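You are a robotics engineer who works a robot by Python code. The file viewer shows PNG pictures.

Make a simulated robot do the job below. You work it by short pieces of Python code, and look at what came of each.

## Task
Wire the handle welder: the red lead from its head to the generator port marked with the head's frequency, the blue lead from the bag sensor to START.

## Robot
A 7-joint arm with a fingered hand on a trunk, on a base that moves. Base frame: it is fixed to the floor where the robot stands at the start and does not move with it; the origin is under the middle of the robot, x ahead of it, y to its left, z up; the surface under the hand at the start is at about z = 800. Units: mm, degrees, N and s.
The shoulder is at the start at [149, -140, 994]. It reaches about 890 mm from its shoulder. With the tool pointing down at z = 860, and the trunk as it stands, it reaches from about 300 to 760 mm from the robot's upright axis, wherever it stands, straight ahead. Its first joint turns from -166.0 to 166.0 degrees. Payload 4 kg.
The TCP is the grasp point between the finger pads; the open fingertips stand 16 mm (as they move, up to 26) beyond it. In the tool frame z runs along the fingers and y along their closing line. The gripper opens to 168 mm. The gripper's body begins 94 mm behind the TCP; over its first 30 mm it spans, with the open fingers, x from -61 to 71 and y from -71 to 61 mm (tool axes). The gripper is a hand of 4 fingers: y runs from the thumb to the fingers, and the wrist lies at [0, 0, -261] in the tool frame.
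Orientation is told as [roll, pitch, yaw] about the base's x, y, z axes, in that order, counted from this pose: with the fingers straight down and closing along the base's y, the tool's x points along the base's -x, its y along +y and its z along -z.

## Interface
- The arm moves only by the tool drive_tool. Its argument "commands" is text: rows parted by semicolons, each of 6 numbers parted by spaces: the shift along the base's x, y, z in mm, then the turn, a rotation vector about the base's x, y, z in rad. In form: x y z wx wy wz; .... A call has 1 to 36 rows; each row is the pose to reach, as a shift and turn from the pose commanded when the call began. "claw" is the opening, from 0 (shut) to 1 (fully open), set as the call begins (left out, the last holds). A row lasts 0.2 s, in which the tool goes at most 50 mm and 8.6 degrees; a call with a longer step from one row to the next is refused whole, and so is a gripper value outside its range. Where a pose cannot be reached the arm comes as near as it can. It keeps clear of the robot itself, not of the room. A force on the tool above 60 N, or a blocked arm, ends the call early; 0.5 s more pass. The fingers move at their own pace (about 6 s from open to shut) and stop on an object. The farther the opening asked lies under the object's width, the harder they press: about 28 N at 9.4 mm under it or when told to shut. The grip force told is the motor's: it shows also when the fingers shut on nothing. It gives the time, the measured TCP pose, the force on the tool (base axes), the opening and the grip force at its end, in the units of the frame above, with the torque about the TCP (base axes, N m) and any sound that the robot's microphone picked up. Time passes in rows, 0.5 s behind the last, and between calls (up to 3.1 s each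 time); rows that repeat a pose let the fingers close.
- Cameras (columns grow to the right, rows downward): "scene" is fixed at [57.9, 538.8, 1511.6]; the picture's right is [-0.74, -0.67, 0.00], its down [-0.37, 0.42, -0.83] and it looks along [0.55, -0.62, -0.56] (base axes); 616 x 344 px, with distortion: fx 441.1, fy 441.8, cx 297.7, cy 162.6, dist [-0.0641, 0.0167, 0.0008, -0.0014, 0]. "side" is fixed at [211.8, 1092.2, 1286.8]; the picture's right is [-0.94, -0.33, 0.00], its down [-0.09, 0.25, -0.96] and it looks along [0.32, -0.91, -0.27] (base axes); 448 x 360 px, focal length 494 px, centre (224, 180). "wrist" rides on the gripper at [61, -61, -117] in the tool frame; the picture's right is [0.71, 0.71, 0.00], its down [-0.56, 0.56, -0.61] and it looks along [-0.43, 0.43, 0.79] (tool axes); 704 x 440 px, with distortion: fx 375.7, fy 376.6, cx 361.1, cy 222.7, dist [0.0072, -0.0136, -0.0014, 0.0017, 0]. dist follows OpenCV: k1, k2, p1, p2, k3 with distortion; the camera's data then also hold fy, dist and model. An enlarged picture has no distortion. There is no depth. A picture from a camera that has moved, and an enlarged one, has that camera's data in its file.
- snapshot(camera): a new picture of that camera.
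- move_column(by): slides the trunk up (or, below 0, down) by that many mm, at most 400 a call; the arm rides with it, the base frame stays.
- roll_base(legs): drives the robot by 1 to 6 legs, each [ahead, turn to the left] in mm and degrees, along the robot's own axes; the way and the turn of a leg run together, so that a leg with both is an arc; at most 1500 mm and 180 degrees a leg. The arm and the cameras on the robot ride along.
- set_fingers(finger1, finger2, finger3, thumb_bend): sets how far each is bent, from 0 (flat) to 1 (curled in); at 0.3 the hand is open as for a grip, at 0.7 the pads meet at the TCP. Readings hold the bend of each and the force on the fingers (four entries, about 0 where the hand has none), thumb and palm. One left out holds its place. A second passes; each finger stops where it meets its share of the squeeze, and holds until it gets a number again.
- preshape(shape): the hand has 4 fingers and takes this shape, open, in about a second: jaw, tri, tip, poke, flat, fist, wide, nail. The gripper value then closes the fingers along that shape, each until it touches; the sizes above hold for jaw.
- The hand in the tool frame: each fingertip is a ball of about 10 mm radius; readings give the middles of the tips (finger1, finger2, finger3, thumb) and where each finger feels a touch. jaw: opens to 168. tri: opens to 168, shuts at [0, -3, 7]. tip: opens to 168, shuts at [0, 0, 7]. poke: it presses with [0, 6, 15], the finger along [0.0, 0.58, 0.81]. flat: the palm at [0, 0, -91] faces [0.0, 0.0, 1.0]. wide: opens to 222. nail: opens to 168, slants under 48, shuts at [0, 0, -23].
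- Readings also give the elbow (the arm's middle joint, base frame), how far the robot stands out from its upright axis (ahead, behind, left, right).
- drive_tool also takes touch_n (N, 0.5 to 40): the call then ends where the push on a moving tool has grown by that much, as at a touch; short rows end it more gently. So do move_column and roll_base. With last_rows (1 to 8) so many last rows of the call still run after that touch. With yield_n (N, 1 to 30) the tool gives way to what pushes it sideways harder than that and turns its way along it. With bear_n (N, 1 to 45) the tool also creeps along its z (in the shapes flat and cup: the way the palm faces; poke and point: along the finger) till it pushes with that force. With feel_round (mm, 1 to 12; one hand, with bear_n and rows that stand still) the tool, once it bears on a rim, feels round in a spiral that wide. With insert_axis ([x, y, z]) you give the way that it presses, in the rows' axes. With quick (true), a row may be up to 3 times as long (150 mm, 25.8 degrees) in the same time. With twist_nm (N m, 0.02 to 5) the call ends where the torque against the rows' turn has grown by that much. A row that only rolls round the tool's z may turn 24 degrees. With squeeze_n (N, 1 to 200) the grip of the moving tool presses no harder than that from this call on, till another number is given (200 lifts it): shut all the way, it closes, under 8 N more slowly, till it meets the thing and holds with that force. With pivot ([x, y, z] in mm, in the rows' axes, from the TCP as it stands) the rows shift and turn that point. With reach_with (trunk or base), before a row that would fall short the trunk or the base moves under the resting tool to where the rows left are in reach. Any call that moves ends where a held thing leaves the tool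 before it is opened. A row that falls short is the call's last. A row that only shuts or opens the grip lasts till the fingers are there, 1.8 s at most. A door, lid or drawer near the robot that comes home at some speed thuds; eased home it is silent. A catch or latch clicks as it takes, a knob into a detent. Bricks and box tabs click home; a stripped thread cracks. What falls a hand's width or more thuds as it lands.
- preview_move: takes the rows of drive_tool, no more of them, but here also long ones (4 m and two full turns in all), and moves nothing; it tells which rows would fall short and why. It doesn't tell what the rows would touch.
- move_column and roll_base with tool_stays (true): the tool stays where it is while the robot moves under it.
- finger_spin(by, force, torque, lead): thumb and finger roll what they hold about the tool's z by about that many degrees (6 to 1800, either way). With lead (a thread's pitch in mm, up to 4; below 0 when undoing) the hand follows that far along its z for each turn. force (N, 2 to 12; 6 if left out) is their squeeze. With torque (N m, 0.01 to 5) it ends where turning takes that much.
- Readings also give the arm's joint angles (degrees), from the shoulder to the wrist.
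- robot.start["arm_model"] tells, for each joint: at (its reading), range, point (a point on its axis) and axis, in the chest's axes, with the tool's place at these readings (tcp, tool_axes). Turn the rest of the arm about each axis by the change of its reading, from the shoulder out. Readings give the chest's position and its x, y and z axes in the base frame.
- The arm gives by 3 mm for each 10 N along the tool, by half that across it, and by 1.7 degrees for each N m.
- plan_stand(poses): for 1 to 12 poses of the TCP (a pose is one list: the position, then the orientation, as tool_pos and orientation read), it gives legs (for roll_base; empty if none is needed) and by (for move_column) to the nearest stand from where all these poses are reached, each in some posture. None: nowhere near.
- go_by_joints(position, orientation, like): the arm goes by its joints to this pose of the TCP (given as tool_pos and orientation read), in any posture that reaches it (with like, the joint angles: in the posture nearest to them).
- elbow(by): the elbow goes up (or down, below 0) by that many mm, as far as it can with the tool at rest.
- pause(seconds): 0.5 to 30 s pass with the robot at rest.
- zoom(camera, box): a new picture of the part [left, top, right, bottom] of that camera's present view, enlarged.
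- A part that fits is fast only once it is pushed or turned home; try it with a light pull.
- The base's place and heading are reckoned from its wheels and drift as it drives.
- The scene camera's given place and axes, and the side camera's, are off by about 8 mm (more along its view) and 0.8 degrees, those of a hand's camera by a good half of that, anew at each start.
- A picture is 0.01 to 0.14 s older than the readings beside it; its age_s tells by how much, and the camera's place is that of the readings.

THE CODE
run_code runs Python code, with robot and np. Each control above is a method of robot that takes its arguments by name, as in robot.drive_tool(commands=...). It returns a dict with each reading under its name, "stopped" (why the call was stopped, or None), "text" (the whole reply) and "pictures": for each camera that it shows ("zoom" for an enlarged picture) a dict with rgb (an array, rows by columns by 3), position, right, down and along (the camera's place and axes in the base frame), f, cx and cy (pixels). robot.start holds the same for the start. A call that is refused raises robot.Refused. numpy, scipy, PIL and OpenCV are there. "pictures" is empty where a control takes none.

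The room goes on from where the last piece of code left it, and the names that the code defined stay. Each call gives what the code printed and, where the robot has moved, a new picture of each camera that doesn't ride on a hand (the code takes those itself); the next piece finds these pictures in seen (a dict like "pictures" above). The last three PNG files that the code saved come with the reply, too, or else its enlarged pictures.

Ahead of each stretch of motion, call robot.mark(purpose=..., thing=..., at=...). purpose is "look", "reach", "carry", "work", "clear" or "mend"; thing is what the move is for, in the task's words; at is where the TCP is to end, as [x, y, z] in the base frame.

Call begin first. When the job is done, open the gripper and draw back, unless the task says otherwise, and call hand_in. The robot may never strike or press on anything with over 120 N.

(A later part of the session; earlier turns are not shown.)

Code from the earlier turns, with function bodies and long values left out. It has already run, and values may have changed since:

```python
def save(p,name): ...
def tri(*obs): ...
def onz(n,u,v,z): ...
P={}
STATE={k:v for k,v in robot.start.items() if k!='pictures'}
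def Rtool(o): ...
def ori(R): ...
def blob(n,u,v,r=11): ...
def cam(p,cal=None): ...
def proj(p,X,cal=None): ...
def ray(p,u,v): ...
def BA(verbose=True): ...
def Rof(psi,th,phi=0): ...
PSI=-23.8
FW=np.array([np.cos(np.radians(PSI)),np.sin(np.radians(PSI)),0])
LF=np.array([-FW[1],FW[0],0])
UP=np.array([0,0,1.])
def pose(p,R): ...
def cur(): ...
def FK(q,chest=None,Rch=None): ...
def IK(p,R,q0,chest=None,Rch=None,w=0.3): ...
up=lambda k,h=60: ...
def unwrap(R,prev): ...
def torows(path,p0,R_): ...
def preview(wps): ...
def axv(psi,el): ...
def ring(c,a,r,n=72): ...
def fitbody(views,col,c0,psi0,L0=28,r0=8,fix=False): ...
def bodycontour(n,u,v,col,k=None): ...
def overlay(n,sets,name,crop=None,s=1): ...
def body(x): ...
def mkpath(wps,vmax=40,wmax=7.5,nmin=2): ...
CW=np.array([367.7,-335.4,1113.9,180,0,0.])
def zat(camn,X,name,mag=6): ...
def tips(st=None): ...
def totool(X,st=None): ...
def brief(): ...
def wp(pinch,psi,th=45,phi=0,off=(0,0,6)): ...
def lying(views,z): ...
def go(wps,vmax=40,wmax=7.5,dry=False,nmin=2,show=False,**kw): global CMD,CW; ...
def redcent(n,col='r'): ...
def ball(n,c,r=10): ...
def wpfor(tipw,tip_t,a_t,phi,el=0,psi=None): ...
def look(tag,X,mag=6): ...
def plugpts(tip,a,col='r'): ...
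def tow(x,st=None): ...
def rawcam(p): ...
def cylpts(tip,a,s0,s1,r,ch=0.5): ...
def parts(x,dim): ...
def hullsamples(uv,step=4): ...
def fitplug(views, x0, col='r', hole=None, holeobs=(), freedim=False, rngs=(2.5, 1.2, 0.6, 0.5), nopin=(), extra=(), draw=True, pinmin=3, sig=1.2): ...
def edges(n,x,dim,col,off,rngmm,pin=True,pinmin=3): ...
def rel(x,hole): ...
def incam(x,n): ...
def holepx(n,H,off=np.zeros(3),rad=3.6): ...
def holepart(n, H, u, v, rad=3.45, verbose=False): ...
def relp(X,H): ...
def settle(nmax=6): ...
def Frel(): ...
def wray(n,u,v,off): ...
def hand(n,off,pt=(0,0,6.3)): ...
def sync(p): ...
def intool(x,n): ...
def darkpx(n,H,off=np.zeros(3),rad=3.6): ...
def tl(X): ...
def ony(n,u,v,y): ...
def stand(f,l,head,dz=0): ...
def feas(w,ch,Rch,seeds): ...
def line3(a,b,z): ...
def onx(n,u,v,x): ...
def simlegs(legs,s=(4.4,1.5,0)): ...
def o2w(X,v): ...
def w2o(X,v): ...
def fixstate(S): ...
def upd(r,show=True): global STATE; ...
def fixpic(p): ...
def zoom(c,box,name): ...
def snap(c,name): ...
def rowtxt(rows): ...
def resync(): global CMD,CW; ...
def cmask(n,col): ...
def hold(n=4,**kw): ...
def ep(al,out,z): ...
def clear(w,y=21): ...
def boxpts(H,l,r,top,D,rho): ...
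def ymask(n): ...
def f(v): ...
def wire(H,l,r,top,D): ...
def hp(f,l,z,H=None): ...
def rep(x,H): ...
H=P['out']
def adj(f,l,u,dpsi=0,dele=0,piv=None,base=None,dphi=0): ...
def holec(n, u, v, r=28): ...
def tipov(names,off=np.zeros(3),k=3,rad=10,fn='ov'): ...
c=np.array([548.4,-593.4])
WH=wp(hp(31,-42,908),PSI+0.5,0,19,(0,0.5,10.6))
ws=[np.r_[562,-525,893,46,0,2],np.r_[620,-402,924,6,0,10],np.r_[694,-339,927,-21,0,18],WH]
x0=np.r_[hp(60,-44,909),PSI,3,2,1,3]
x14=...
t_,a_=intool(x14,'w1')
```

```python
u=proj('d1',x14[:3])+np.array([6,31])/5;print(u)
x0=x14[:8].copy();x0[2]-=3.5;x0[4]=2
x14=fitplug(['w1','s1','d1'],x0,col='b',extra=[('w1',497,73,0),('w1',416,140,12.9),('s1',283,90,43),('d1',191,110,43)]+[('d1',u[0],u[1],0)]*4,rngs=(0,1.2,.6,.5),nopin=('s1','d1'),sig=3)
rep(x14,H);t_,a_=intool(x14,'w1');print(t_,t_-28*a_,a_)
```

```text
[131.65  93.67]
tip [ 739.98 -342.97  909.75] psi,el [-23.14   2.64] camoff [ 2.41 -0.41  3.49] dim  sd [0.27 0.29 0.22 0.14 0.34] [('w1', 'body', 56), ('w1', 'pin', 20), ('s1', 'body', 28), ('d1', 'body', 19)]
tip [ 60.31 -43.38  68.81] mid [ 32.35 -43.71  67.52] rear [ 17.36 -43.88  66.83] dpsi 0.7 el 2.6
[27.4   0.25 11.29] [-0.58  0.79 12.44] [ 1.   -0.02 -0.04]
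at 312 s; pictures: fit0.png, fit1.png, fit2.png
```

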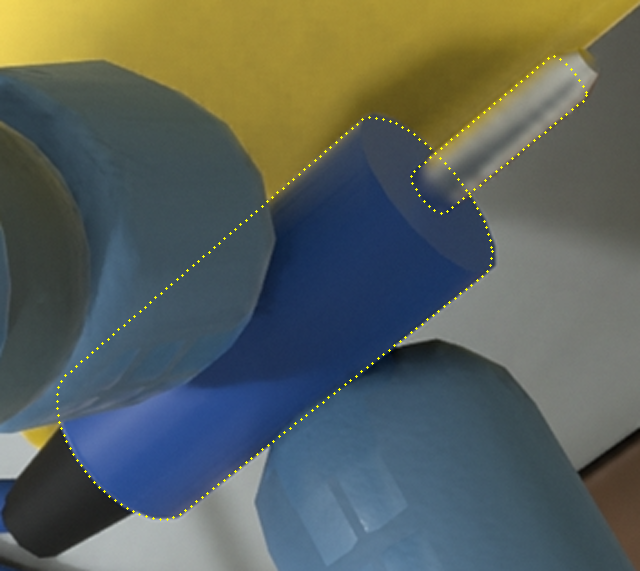

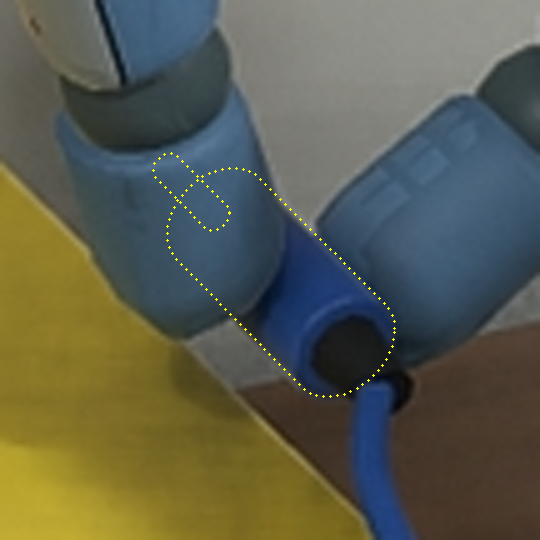

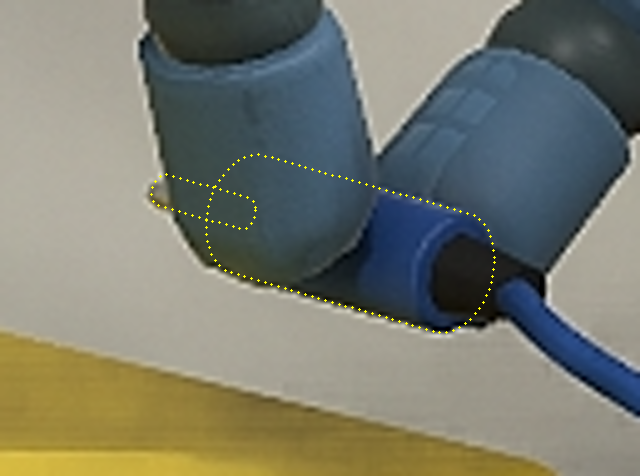

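```python
w=adj(-3.4,2.2,-13.8)
pc=w[:3]+Rof(*w[3:])@np.array([0,0.5,10.6])
ws=[wp(pc+dz*UP,w[3],th,19,(0,0.5,zo)) for th,zo,dz in ((8,10.2,0),(16,9.0,0.2),(24,7.8,0.7),(32,6.9,1.2))]
robot.mark(purpose='work',thing='blue lead, other plug',at=[float(v) for v in ws[-1][:3]])
r=go([adj(-3.2,2.1,-7),w],vmax=5,nmin=4)
r=go(ws,nmin=12,squeeze_n=1.5);Frel()
zat('wrist',hp(31,-41,897),'w1',3.3);zat('scene',hp(-10,-41,875),'s1',6);zat('side',hp(-10,-41,875),'d1',6)
print(relp(tips(),H))
```

```text
t 313.4 pos [710.2, -329.4, 906.6] ori [-19.1, 0.3, 156.59] F [-0.6, 0.4, 4.5] None T [0.02, -0.03, 0.02] 
  bend [0.2, 0.68, 0.19, 0.67] ff [0.0, 3.4, 0.0, 0.0, 4.7, 0.0] tips [[107.1, -0.1, 0.1], [0.7, 13.3, 6.1], [-107.2, 0.9, 0.2], [-0.3, -12.9, 5.9]] q [-18.0, 3.0, 44.2, 70.5, -33.6, 55.2, 134.7] stop None
  > opening: 10.2
  > grasp_force: 4.3
  > touch: [-, [0.2, 6.1, 8.9], -, [-0.3, -6.3, 7.8]]
t 316.1 pos [706.8, -326.9, 901.7] ori [-22.3, 30.0, 145.39] F [-0.5, 0.0, 2.4] None T [0.0, -0.04, 0.03] 
  bend [0.08, 0.68, 0.08, 0.68] ff [0.1, 1.6, 0.2, 0.0, 3.3, 0.0] tips [[120.1, 0.4, -8.8], [-0.3, 14.2, 6.6], [-120.7, 0.2, -8.9], [0.4, -13.9, 7.4]] q [-26.6, 0.8, 22.1, 116.2, -1.2, 5.0, 121.8] stop None
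  > opening: 10.1
  > grasp_force: 1.4
  > touch: [-, [-0.3, 6.9, 6.2], -, [-3.1, -10.0, 10.9]]
F fwd,left,up [-0.46 -0.2   2.4 ]
[[121.02 -64.47 127.72]
 [ 26.87 -53.54  50.65]
 [-83.88 -25.19   7.47]
 [ 27.52 -26.89  59.59]]
at 316 s; pictures: scene, side, w1.png, s1.png, d1.png
```

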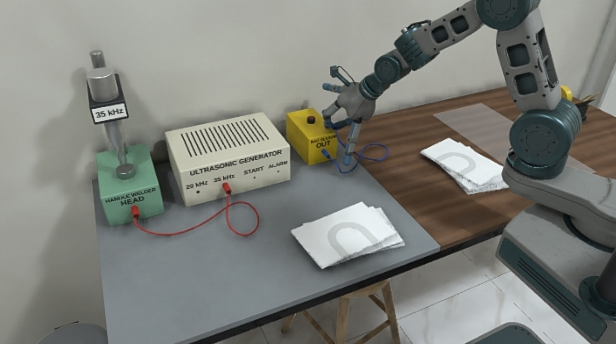

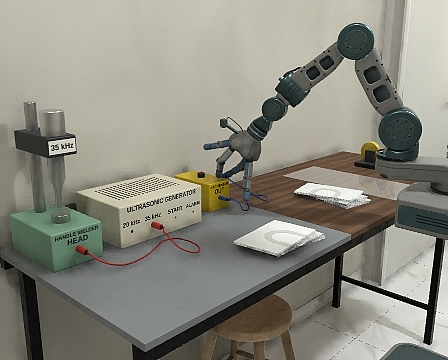

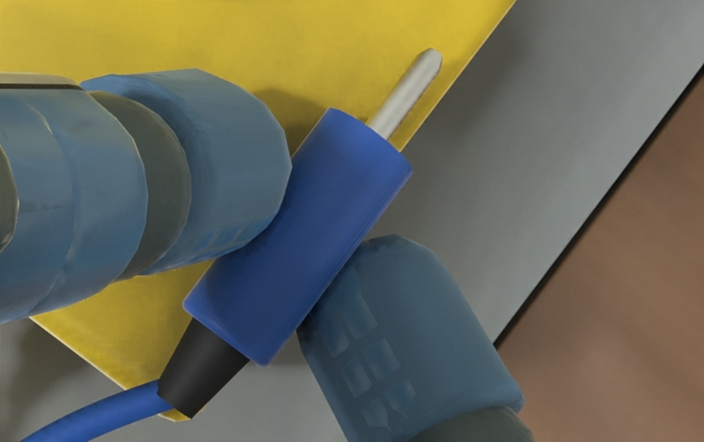

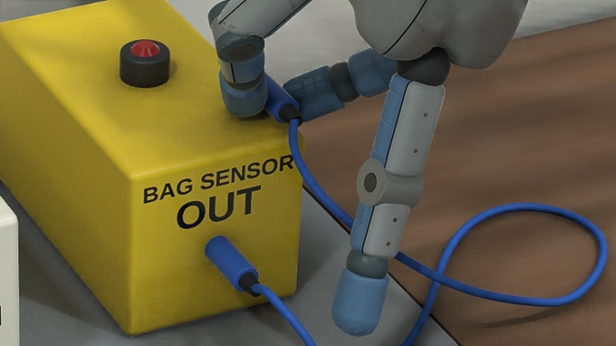

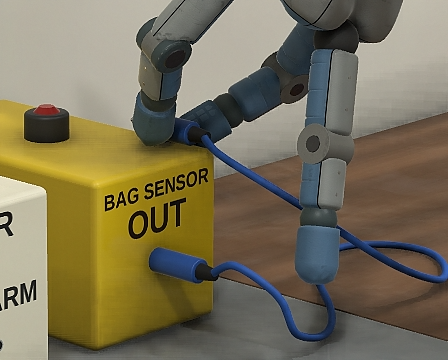

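```python
hold(3,claw=0,squeeze_n=18);Frel()
zat('wrist',hp(31,-41,897),'w1',3.3);zat('scene',hp(-10,-41,875),'s1',6);zat('side',hp(-10,-41,875),'d1',6)
x0=np.r_[hp(57,-41,897.2),PSI+.5,0,2,1,4]
x15=fitplug(['w1','s1','d1'],x0,col='b',extra=[('w1',428,60,0),('s1',286,113,43),('d1',191,134,43)],rngs=(0,2.5,2,1.2,.6,.5),nopin=('s1','d1'),sig=3)
rep(x15,H);t_,a_=intool(x15,'w1');print(t_,t_-28*a_,a_,np.degrees(np.arctan2(a_[2],a_[0])));print(relp(tips(),H))
```

```text
t 317.1 pos [707.1, -326.8, 901.5] ori [-22.3, 30.0, 145.39] F [-0.3, 0.7, 1.9] [0.19, 0.24, 2.25] T [0.05, -0.06, 0.01] 
  bend [0.2, 0.69, 0.17, 0.67] ff [0.0, 15.9, 0.0, 0.1, 17.9, 0.0] tips [[107.1, -0.1, 0.7], [-0.2, 12.9, 6.2], [-109.6, 0.0, -0.6], [-0.1, -13.0, 5.7]] q [-26.6, 0.8, 22.1, 116.1, -1.2, 5.0, 121.9] stop None
  > opening: 10.5
  > grasp_force: 18.1
  > touch: [-, [0.1, 6.0, 5.7], -, [-0.3, -6.9, 6.9]]
F fwd,left,up [0.08 0.3  2.25]
tip [ 737.74 -338.75  895.6 ] psi,el [-23.53  -2.05] camoff [3.41 0.16 3.91] dim  sd [0.26 0.3  0.31 0.17 0.39] [('w1', 'body', 99), ('w1', 'pin', 24), ('s1', 'body', 33), ('d1', 'body', 16)]
tip [ 56.57 -40.42  54.65] mid [ 28.58 -40.56  55.65] rear [ 13.59 -40.63  56.19] dpsi 0.3 el -2.0
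[22.72  1.38 23.62] [-0.56  0.83  8.08] [0.83 0.02 0.56] 33.73019574899196
[[115.18 -58.95 113.58]
 [ 26.96 -52.23  51.25]
 [-69.84 -24.22   6.24]
 [ 26.45 -27.93  60.21]]
at 317 s; pictures: scene, side, fit0.png, fit1.png, fit2.png
```

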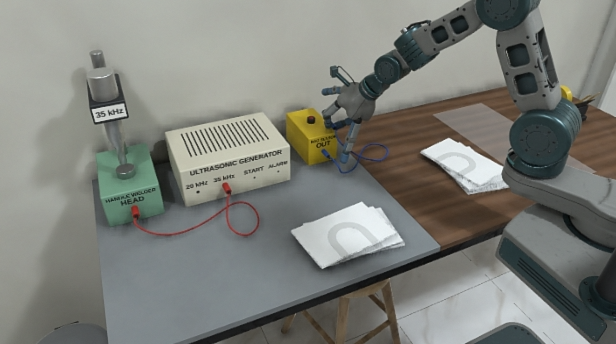

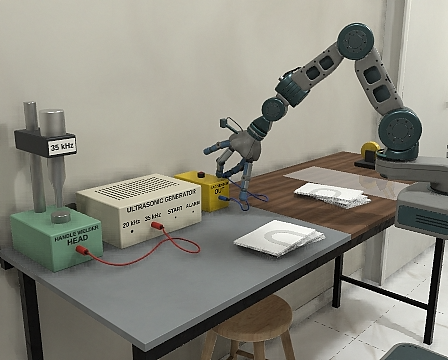

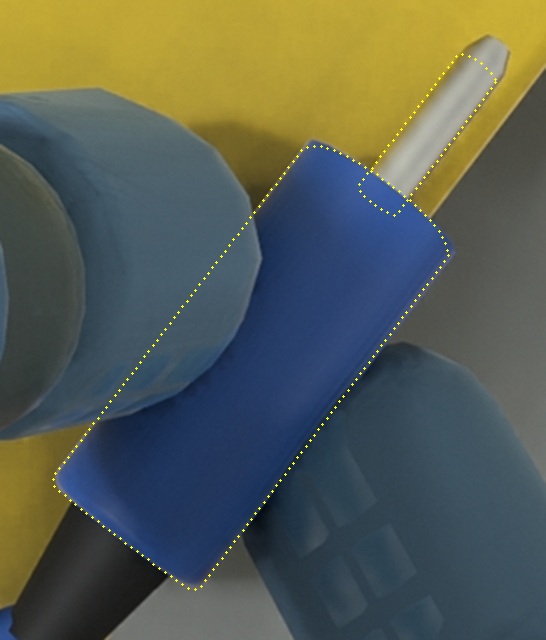

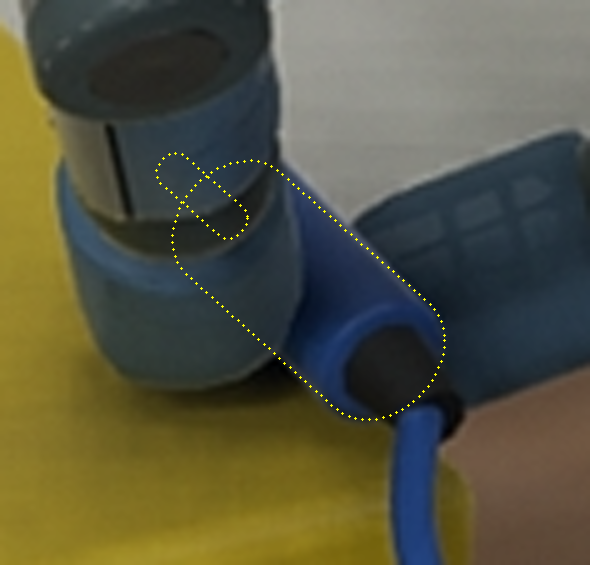

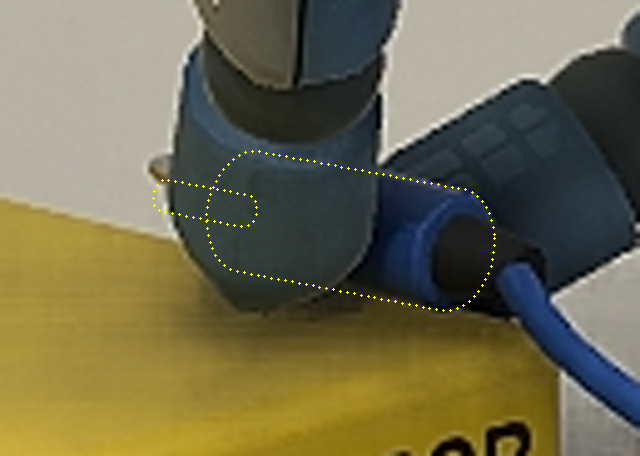

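```python
HS=P['start'];OP=(0,0,6.3)
print(relp(HS,P['out']),CW)
def path(phi): return [adj(-2,0,10),wp(hp(-5,-36,920),PSI,31.5,18,OP),wp(hp(-70,0,915),PSI,31,17,OP),wp(hp(-98,110,900),PSI,30.5,(17+phi)/2,OP),wp(hp(-54,-10,888,HS),PSI,30.5,phi,OP),wp(hp(-48,0,876,HS),PSI,30.5,phi,OP)]
for phi in (8,12,16):
    go(path(phi)+[wp(hp(-34,0,840.6,HS),PSI,30.5,phi,OP),wp(hp(-3,0,840.6,HS),PSI,30.5,phi,OP)],dry=True,vmax=25)
```

```text
[-39.21 214.02  -0.33] [ 707.57 -326.36  901.1   -23.3    32.     19.  ]
19 every row is in reach
fingertips at the last pose, as now bent (base frame): [[827.0, -104.0, 899.0], [744.0, -73.0, 839.0], [663.0, -16.0, 792.0], [755.0, -50.0, 843.0]]
19 every row is in reach
fingertips at the last pose, as now bent (base frame): [[826.0, -108.0, 898.0], [744.0, -73.0, 838.0], [664.0, -13.0, 792.0], [755.0, -50.0, 843.0]]
19 every row is in reach
fingertips at the last pose, as now bent (base frame): [[824.0, -112.0, 897.0], [745.0, -73.0, 837.0], [666.0, -10.0, 793.0], [754.0, -50.0, 844.0]]
at 317 s; pictures: scene, side
```

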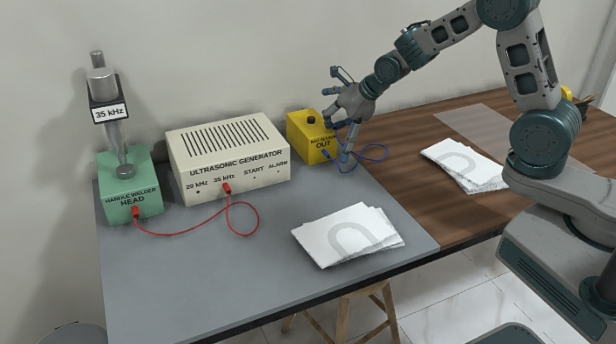

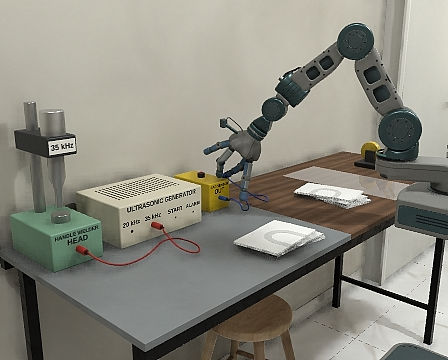

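```python
robot.mark(purpose='carry',thing='blue lead, other plug',at=[float(v) for v in wp(hp(-33,0,840.6,HS),PSI,30.5,12,OP)[:3]])
r=go(path(12),vmax=22,wmax=6)
H=HS
snap('wrist','w0');zat('scene',hp(-70,-30,850,HS),'s1',4);zat('side',hp(-60,0,865,HS),'d1',5)
```

```text
t 321.2 pos [704.2, -47.1, 880.2] ori [-13.8, 30.1, 149.09] F [-0.5, -0.3, -0.3] None T [0.0, -0.02, -0.01] 
  bend [0.27, 0.69, 0.17, 0.67] ff [0.0, 16.3, 0.0, 0.1, 16.3, 0.1] tips [[98.2, 0.1, 5.1], [-0.2, 12.9, 6.2], [-108.3, -0.8, -0.6], [-0.1, -13.0, 5.7]] q [-54.7, -4.4, 43.7, 82.3, 23.1, 26.0, 137.8] stop None
  > opening: 10.5
  > grasp_force: 17.9
  > touch: [-, [0.2, 7.0, 6.1], -, [-0.1, -6.3, 6.4]]
at 321 s; pictures: scene, side, w0.png, s1.png, d1.png
```

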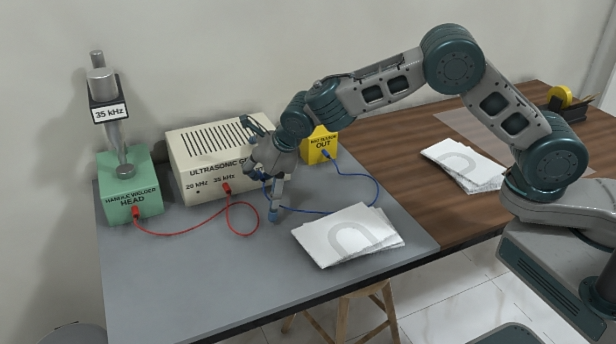

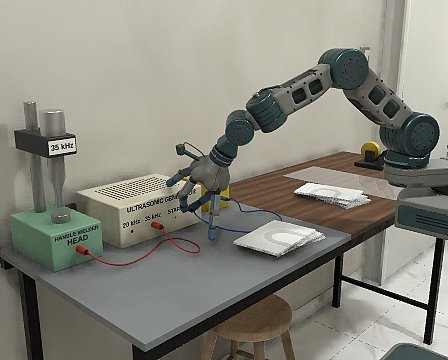

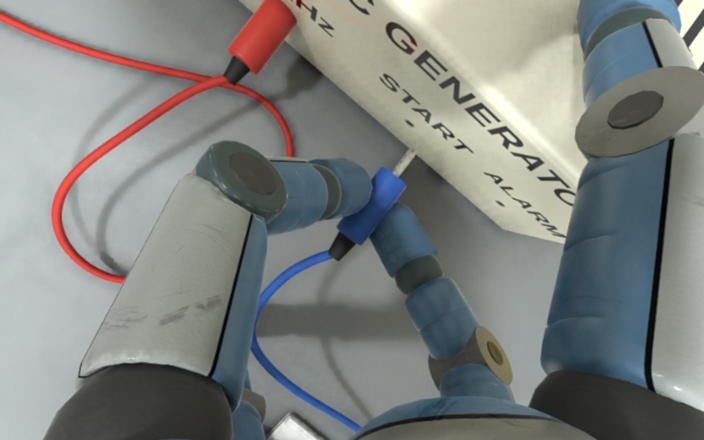

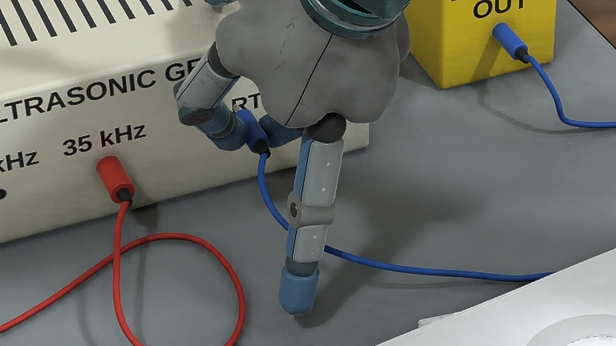

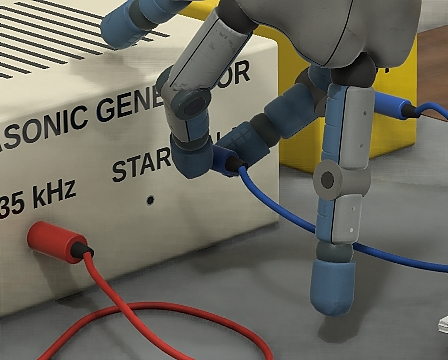

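```python
upd(robot.set_fingers(finger1=0,finger3=0.555),False);brief();print(relp(tips(),H))
zat('wrist',hp(-35,0,868,H),'w2',3);zat('scene',hp(-50,0,860,H),'s2',6);zat('side',hp(-30,0,868,H),'d2',6)
```

```text
t 322.3 pos [704.1, -47.5, 880.5] ori [-13.9, 30.1, 149.09] F [-0.2, 0.0, 0.0] [0.24, -0.08, -0.11] T [0.05, -0.02, 0.06] 
  bend [0.08, 0.69, 0.31, 0.67] ff [0.0, 15.4, 0.0, 0.0, 15.4, 0.1] tips [[120.6, -0.3, -10.0], [-0.2, 12.9, 6.2], [-91.4, -0.5, 8.0], [-0.1, -13.0, 5.7]] q [-54.7, -4.4, 43.6, 82.6, 23.1, 25.8, 137.8] stop None
  > opening: 107.2
  > grasp_force: 15.4
  > touch: [-, [0.6, 6.2, 6.0], -, [-0.3, -6.0, 6.4]]
[[  45.87  -15.94  108.83]
 [ -49.54  -13.03   31.9 ]
 [-126.9    10.16  -12.57]
 [ -49.69   12.2    37.75]]
at 322 s; pictures: scene, side, w2.png, s2.png, d2.png
```

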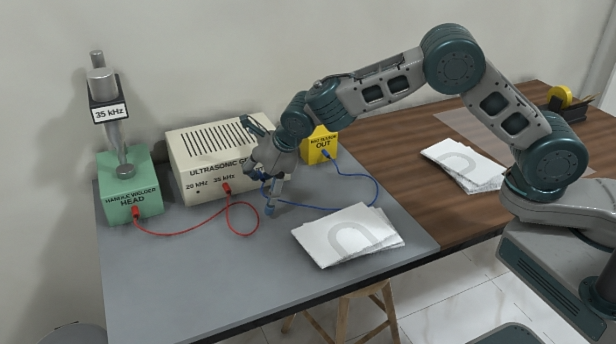

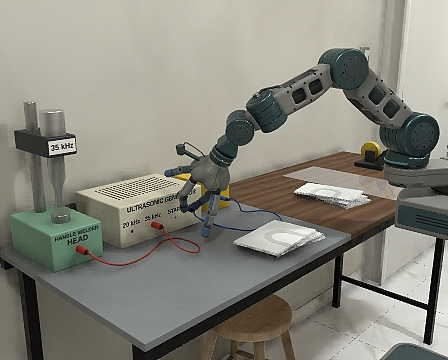

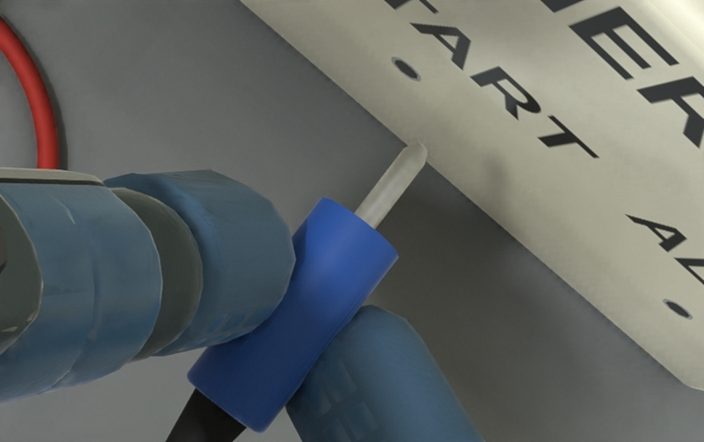

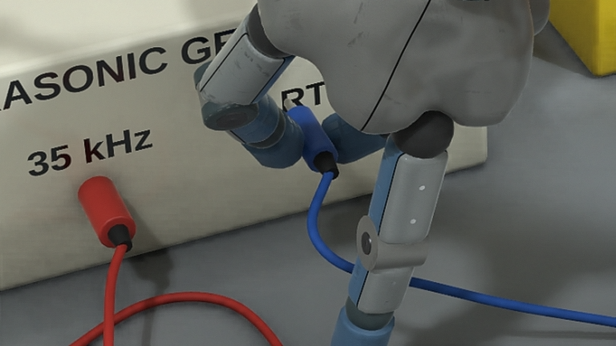

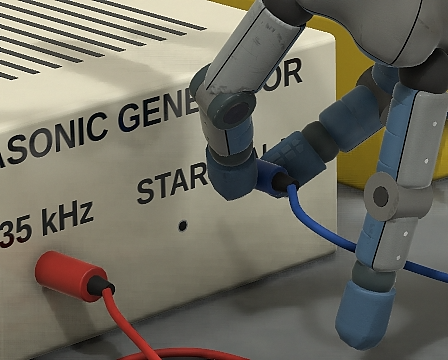

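```python
hw=blob('w2',406,69,24);hd=blob('d2',182,226,8);print(hw,hd,proj('d2',H),proj('w2',H))
x0=np.r_[hp(-20,0,876,H),PSI,0,2,1,4]
x16=fitplug(['w2','s2','d2'],x0,col='b',hole=H,holeobs=[hw],extra=[('w2',415,152,0),('s2',322,158,43),('d2',278,181,43)],rngs=(0,2.5,2,1.2,.6,.5),nopin=('s2','d2'),sig=3)
rep(x16,H);t_,a_=intool(x16,'w2');print(t_,t_-28*a_,a_,np.degrees(np.arctan2(a_[2],a_[0])))
```

```text
('w2', np.float64(405.58776727996025), np.float64(68.70273495773247)) ('d2', np.float64(182.32350620245572), np.float64(225.5475205959408)) [182.36 225.71] [411.08  42.71]
tip [735.2  -61.6  875.93] psi,el [-24.05   0.54] camoff [3.75 0.82 2.09] dim  sd [0.09 0.09 0.19 0.16 0.33] [('w2', 'body', 99), ('w2', 'pin', 24), ('s2', 'body', 58), ('d2', 'body', 28)]
tip [-18.39  -1.89  35.31] mid [-46.39  -1.77  35.05] rear [-61.39  -1.71  34.91] dpsi -0.3 el 0.5
[24.02  0.47 21.69] [-0.16  0.44  7.58] [0.86 0.   0.5 ] 30.260234824162417
at 322 s; pictures: fit0.png, fit1.png, fit2.png
```

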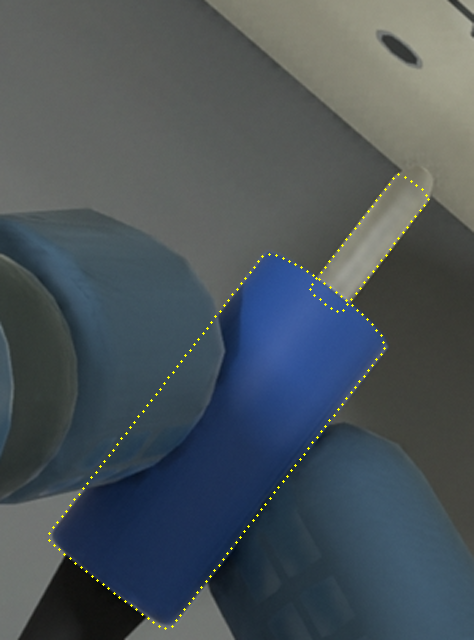

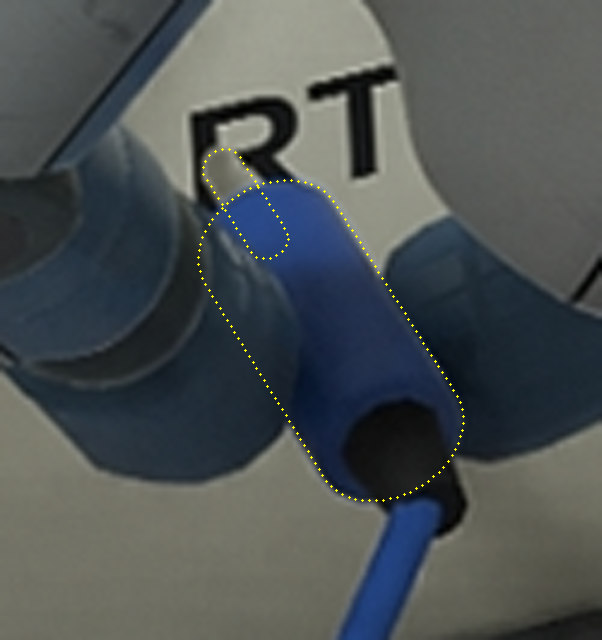

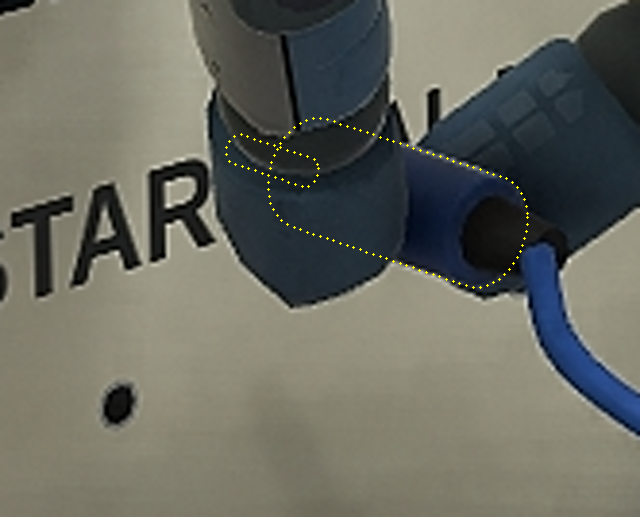

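```python
r=go([adj(5,1.5,-15)],vmax=3,nmin=7,touch_n=4)
print(relp(tips(),H))
zat('scene',hp(-60,0,850,H),'s2',6);zat('side',hp(-30,0,862,H),'d2',6)
```

```text
t 324.3 pos [710.1, -46.3, 865.7] ori [-13.9, 30.1, 149.09] F [-0.1, 0.0, 0.2] None T [0.0, 0.02, -0.02] 
  bend [0.08, 0.69, 0.32, 0.67] ff [0.1, 15.4, 0.0, 0.0, 15.4, 0.0] tips [[120.6, -0.3, -10.0], [-0.2, 12.9, 6.2], [-87.0, -0.2, 10.7], [-0.1, -13.0, 5.7]] q [-54.4, -4.2, 46.2, 81.1, 22.6, 24.6, 138.1] stop None
  > opening: 107.1
  > grasp_force: 15.1
  > touch: [-, [0.2, 5.8, 6.2], -, [0.4, -5.4, 6.7]]
[[  50.87  -12.42   94.03]
 [ -44.53   -9.51   17.1 ]
 [-116.74   13.4   -27.49]
 [ -44.69   15.72   22.95]]
at 324 s; pictures: scene, side, s2.png, d2.png
```

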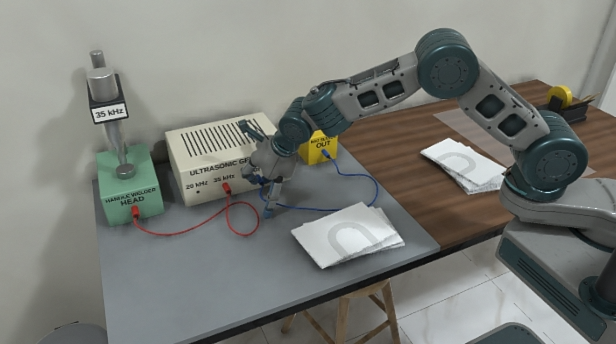

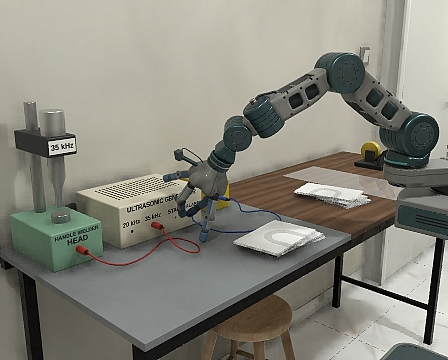

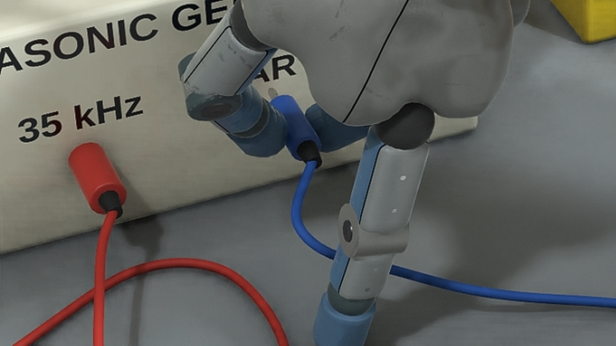

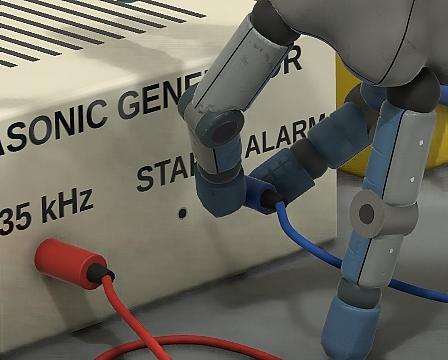

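```python
for i in range(3):
    upd(robot.set_fingers(finger1=0,finger3=0.555),False);print(STATE['bend'],STATE['finger forces'],STATE['fingertips'])
    if STATE['bend'][2]>0.535 or min(STATE['finger forces'][1],STATE['finger forces'][4])<8: break
print(relp(tips(),H))
zat('wrist',hp(-28,0,855,H),'w2',3);zat('scene',hp(-50,0,850,H),'s2',6);zat('side',hp(-20,0,868,H),'d2',6)
```

```text
[0.0, 0.69, 0.36, 0.67] [0.1, 15.4, 0.0, 0.1, 15.4, 0.0] [[128.9, 0.5, -18.4], [-0.2, 12.9, 6.2], [-80.2, 0.2, 11.5], [-0.1, -13.0, 5.7]]
[0.0, 0.69, 0.4, 0.67] [0.0, 15.4, 0.0, 0.1, 15.4, 0.0] [[128.9, 0.5, -18.4], [-0.2, 12.9, 6.2], [-71.5, 0.1, 13.1], [-0.1, -13.0, 5.7]]
[0.0, 0.69, 0.46, 0.67] [0.1, 15.2, 0.1, 0.0, 15.5, 0.0] [[128.9, 0.5, -18.4], [-0.2, 12.9, 6.2], [-59.3, -0.1, 12.8], [-0.1, -13.0, 5.7]]
[[ 53.6  -15.63 105.38]
 [-44.62  -9.55  17.4 ]
 [-91.97  10.67 -15.08]
 [-44.78  15.68  23.25]]
at 327 s; pictures: scene, side, w2.png, s2.png, d2.png
```

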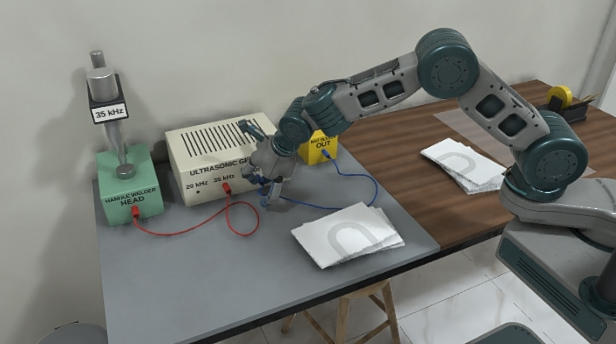

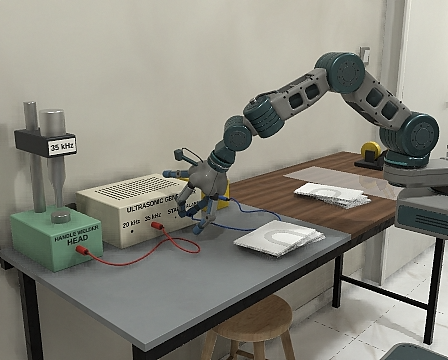

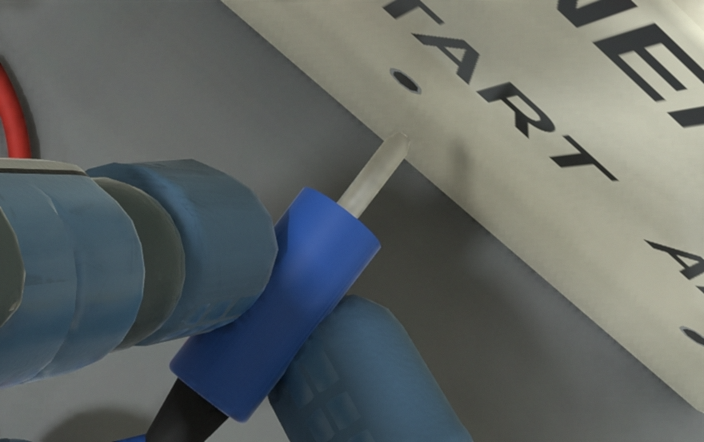

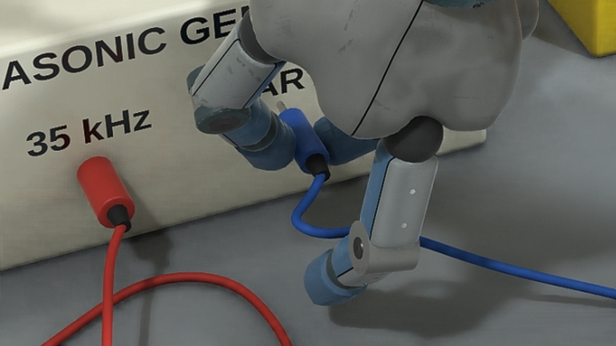

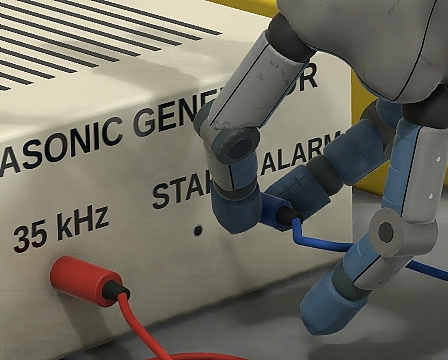

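```python
for i in range(2):
    upd(robot.set_fingers(finger3=0.56),False);h3=relp(tips(),H)[2,2]-20.3;print(STATE['bend'],STATE['finger forces'],STATE['fingertips'],h3)
    if h3>-28.8: break
zat('wrist',hp(-28,0,855,H),'w2',3);zat('scene',hp(-50,0,850,H),'s2',6);zat('side',hp(-20,0,868,H),'d2',6)
hw=blob('w2',406,81,24)
x0=x16[:8].copy();x0[:3]+=5*FW+2*LF-15*UP
x17=fitplug(['w2','s2','d2'],x0,col='b',hole=H,holeobs=[hw],extra=[('w2',398,142,0),('s2',313,161,43),('d2',280,214,43)],rngs=(0,2.5,2,1.2,.6,.5),nopin=('s2','d2'),sig=3)
rep(x17,H);t_,a_=intool(x17,'w2');print(t_,t_-28*a_,a_,np.degrees(np.arctan2(a_[2],a_[0])))
```

```text
[0.0, 0.69, 0.52, 0.67] [0.0, 15.3, 0.0, 0.0, 15.4, 0.0] [[128.9, 0.5, -18.4], [-0.2, 12.9, 6.2], [-45.4, 0.2, 9.8], [-0.1, -13.0, 5.7]] -25.955213639489944
tip [740.8  -62.15 861.88] psi,el [-24.03   0.53] camoff [2.14 0.62 1.92] dim  sd [0.08 0.1  0.19 0.15 0.33] [('w2', 'body', 99), ('w2', 'pin', 25), ('s2', 'body', 56), ('d2', 'body', 29)]
tip [-13.05  -0.13  21.27] mid [-41.05  -0.02  21.01] rear [-56.05   0.04  20.87] dpsi -0.2 el 0.5
[23.98  0.54 21.79] [-0.21  0.46  7.69] [0.86 0.   0.5 ] 30.243844774460662
at 328 s; pictures: scene, side, fit0.png, fit1.png, fit2.png
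```

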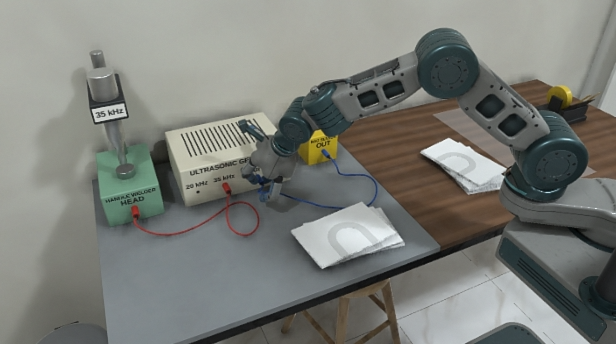

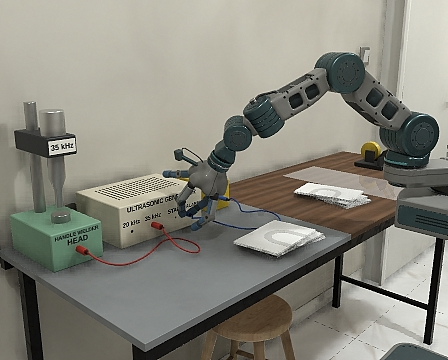

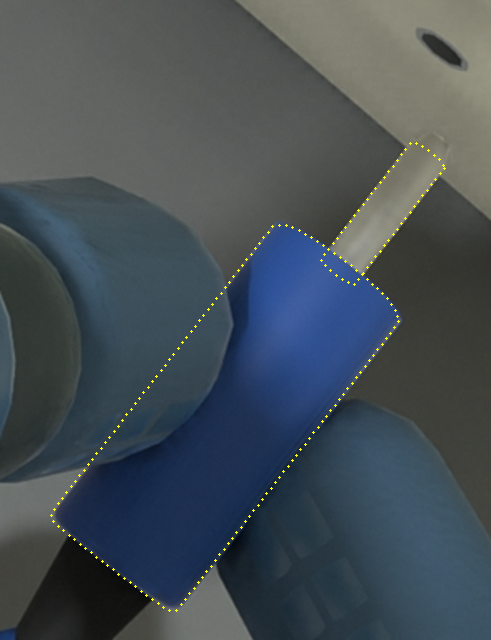

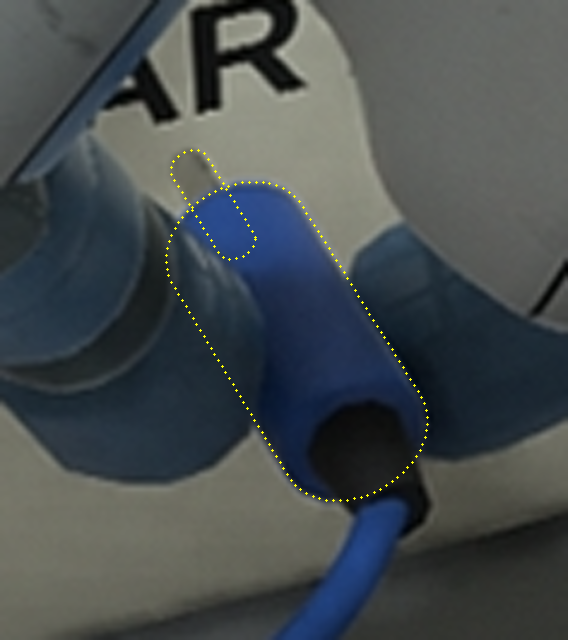

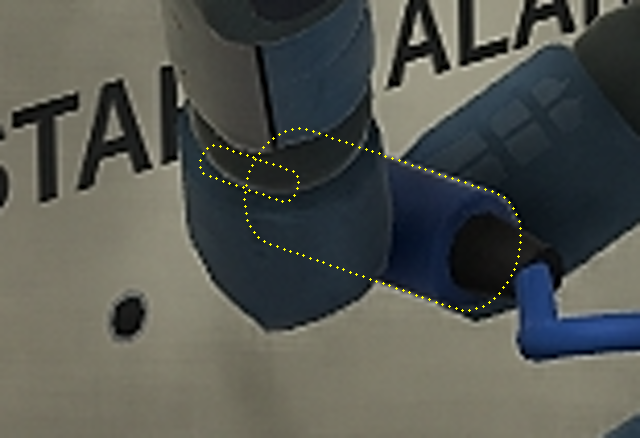

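```python
r=go([adj(3,0.1,-15,dele=-0.4,piv=x17[:3]),adj(8,0.1,-21.2,dele=-0.5,dpsi=0.2,piv=x17[:3])],vmax=7,nmin=5,touch_n=4)
print(relp(tips(),H))
zat('wrist',hp(-22,0,843,H),'w3',3.2);zat('scene',hp(-50,0,850,H),'s3',6);zat('side',hp(-20,0,868,H),'d3',6)
```

```text
t 329.7 pos [718.8, -52.8, 843.7] ori [-14.1, 29.5, 149.49] F [-0.6, 0.1, 0.0] None T [0.06, 0.0, -0.02] 
  bend [0.0, 0.69, 0.53, 0.67] ff [0.0, 15.3, 0.0, 0.0, 15.3, 0.1] tips [[128.9, 0.5, -18.4], [-0.2, 12.9, 6.2], [-44.2, 0.3, 9.4], [-0.1, -13.0, 5.7]] q [-53.5, -3.9, 49.5, 79.5, 21.0, 23.0, 138.0] stop None
  > opening: 116.8
  > grasp_force: 15.2
  > touch: [-, [0.3, 6.4, 5.5], -, [-0.3, -6.2, 6.4]]
[[ 65.22 -17.48  81.98]
 [-33.93 -11.89  -4.98]
 [-70.43   5.5  -26.68]
 [-34.25  13.32   0.98]]
at 330 s; pictures: scene, side, w3.png, s3.png, d3.png
```

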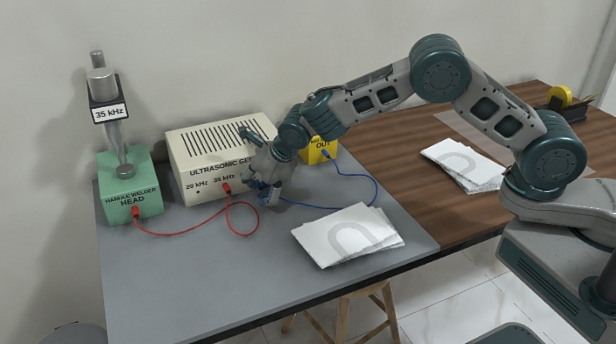

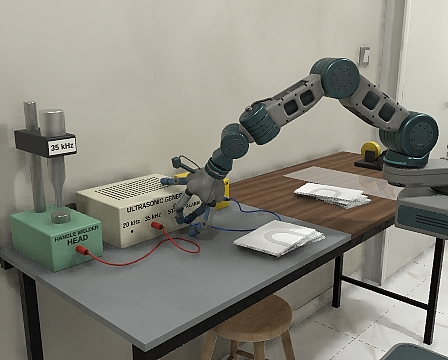

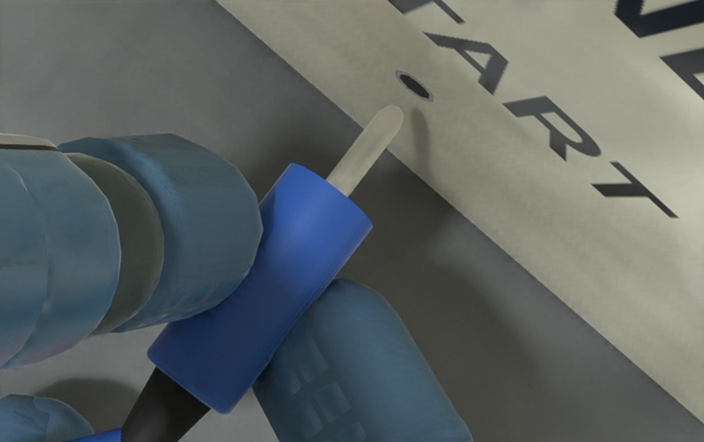

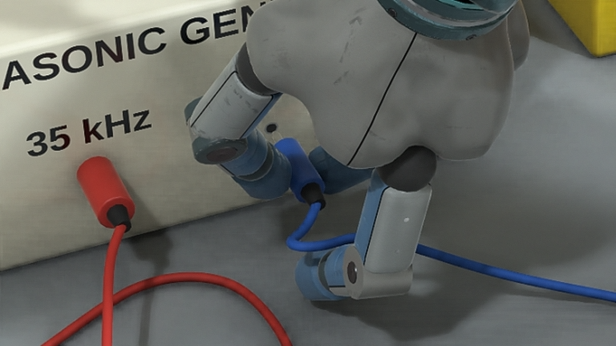

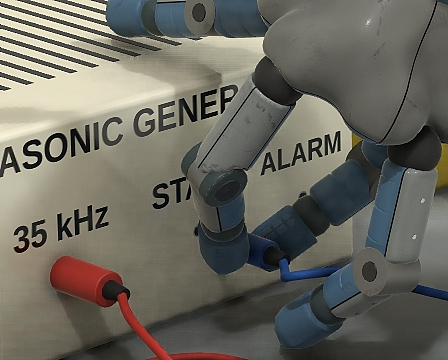

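```python
hw=blob('w3',415,86,26);hs=blob('s3',272,128,8);print(hs,proj('s3',H))
x0=x17[:8].copy();x0[:3]+=8*FW-22*UP
x18=fitplug(['w3','s3','d3'],x0,col='b',hole=H,holeobs=[hw],extra=[('w3',390,116,0),('s3',308,190,43),('d3',268,256,43)],rngs=(0,2.5,2,1.2,.6,.5),nopin=('s3','d3'),sig=3)
rep(x18,H);t_,a_=intool(x18,'w3');print(t_,t_-28*a_,a_,np.degrees(np.arctan2(a_[2],a_[0])));print(CW,cur()[0])
```

```text
('s3', np.float64(270.85188613746817), np.float64(127.66743809303402)) [271.13 127.38]
tip [748.8  -65.77 840.18] psi,el [-24.04  -0.78] camoff [1.85 0.44 2.83] dim  sd [0.09 0.09 0.17 0.15 0.31] [('w3', 'body', 95), ('w3', 'pin', 25), ('s3', 'body', 57), ('d3', 'body', 30)]
tip [-4.26 -0.22 -0.44] mid [-32.26  -0.1   -0.06] rear [-47.26  -0.04   0.14] dpsi -0.2 el -0.8
[23.8   0.66 21.94] [-0.2   0.3   7.52] [0.86 0.01 0.52] 31.011704301472133
[718.02 -51.57 845.4  -23.71  29.99  12.  ] [718.8 -52.8 843.7]
at 330 s; pictures: fit0.png, fit1.png, fit2.png
```

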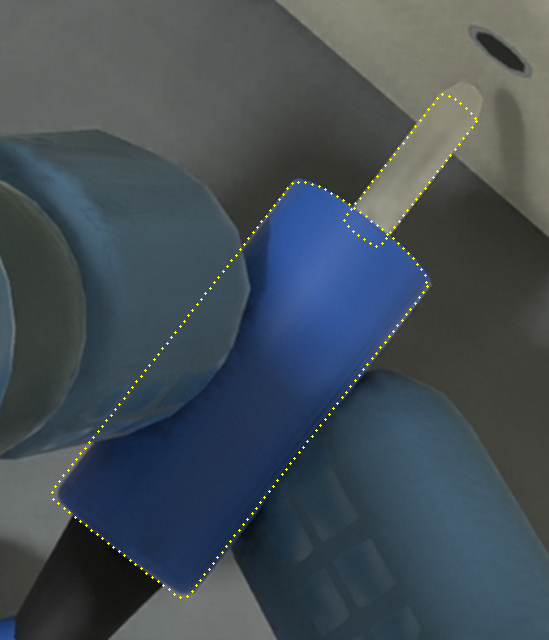

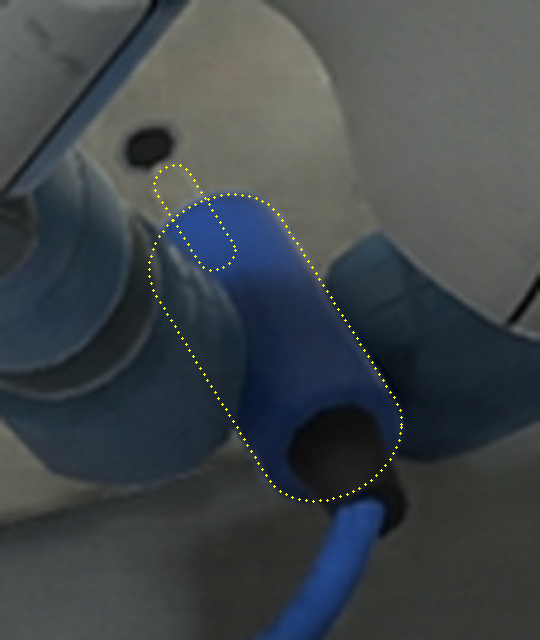

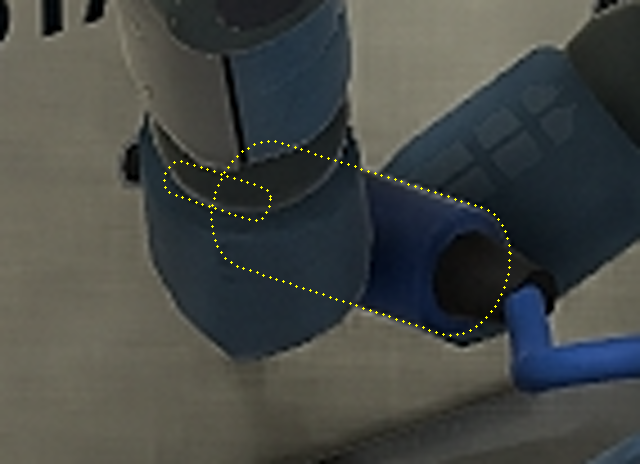

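```python
w=adj(9.5,0.2,0)
robot.mark(purpose='work',thing='blue lead plug into START',at=[float(v) for v in adj(17.5,0,0)[:3]])
r=go([w],vmax=2,nmin=5,touch_n=5);Frel()
zat('wrist',hp(-15,0,843,H),'w3',3.2);zat('scene',hp(-50,0,850,H),'s3',6);zat('side',hp(-20,0,868,H),'d3',6)
```

```text
t 331.3 pos [725.9, -53.9, 845.3] ori [-14.1, 29.5, 149.49] F [-3.3, 0.0, -0.2] None T [0.03, 0.03, -0.03] 
  bend [0.0, 0.69, 0.53, 0.67] ff [0.1, 16.4, 0.0, 0.1, 15.4, 0.0] tips [[128.9, 0.5, -18.4], [-0.2, 12.9, 6.2], [-44.2, 0.3, 9.4], [-0.1, -13.0, 5.7]] q [-53.1, -3.6, 50.6, 77.2, 20.8, 24.0, 137.2] stop None
  > opening: 116.8
  > grasp_force: 16.1
  > touch: [-, [0.4, 6.6, 6.0], -, [-0.1, -6.1, 6.3]]
F fwd,left,up [-3.02 -1.33 -0.2 ]
at 331 s; pictures: scene, side, w3.png, s3.png, d3.png
```

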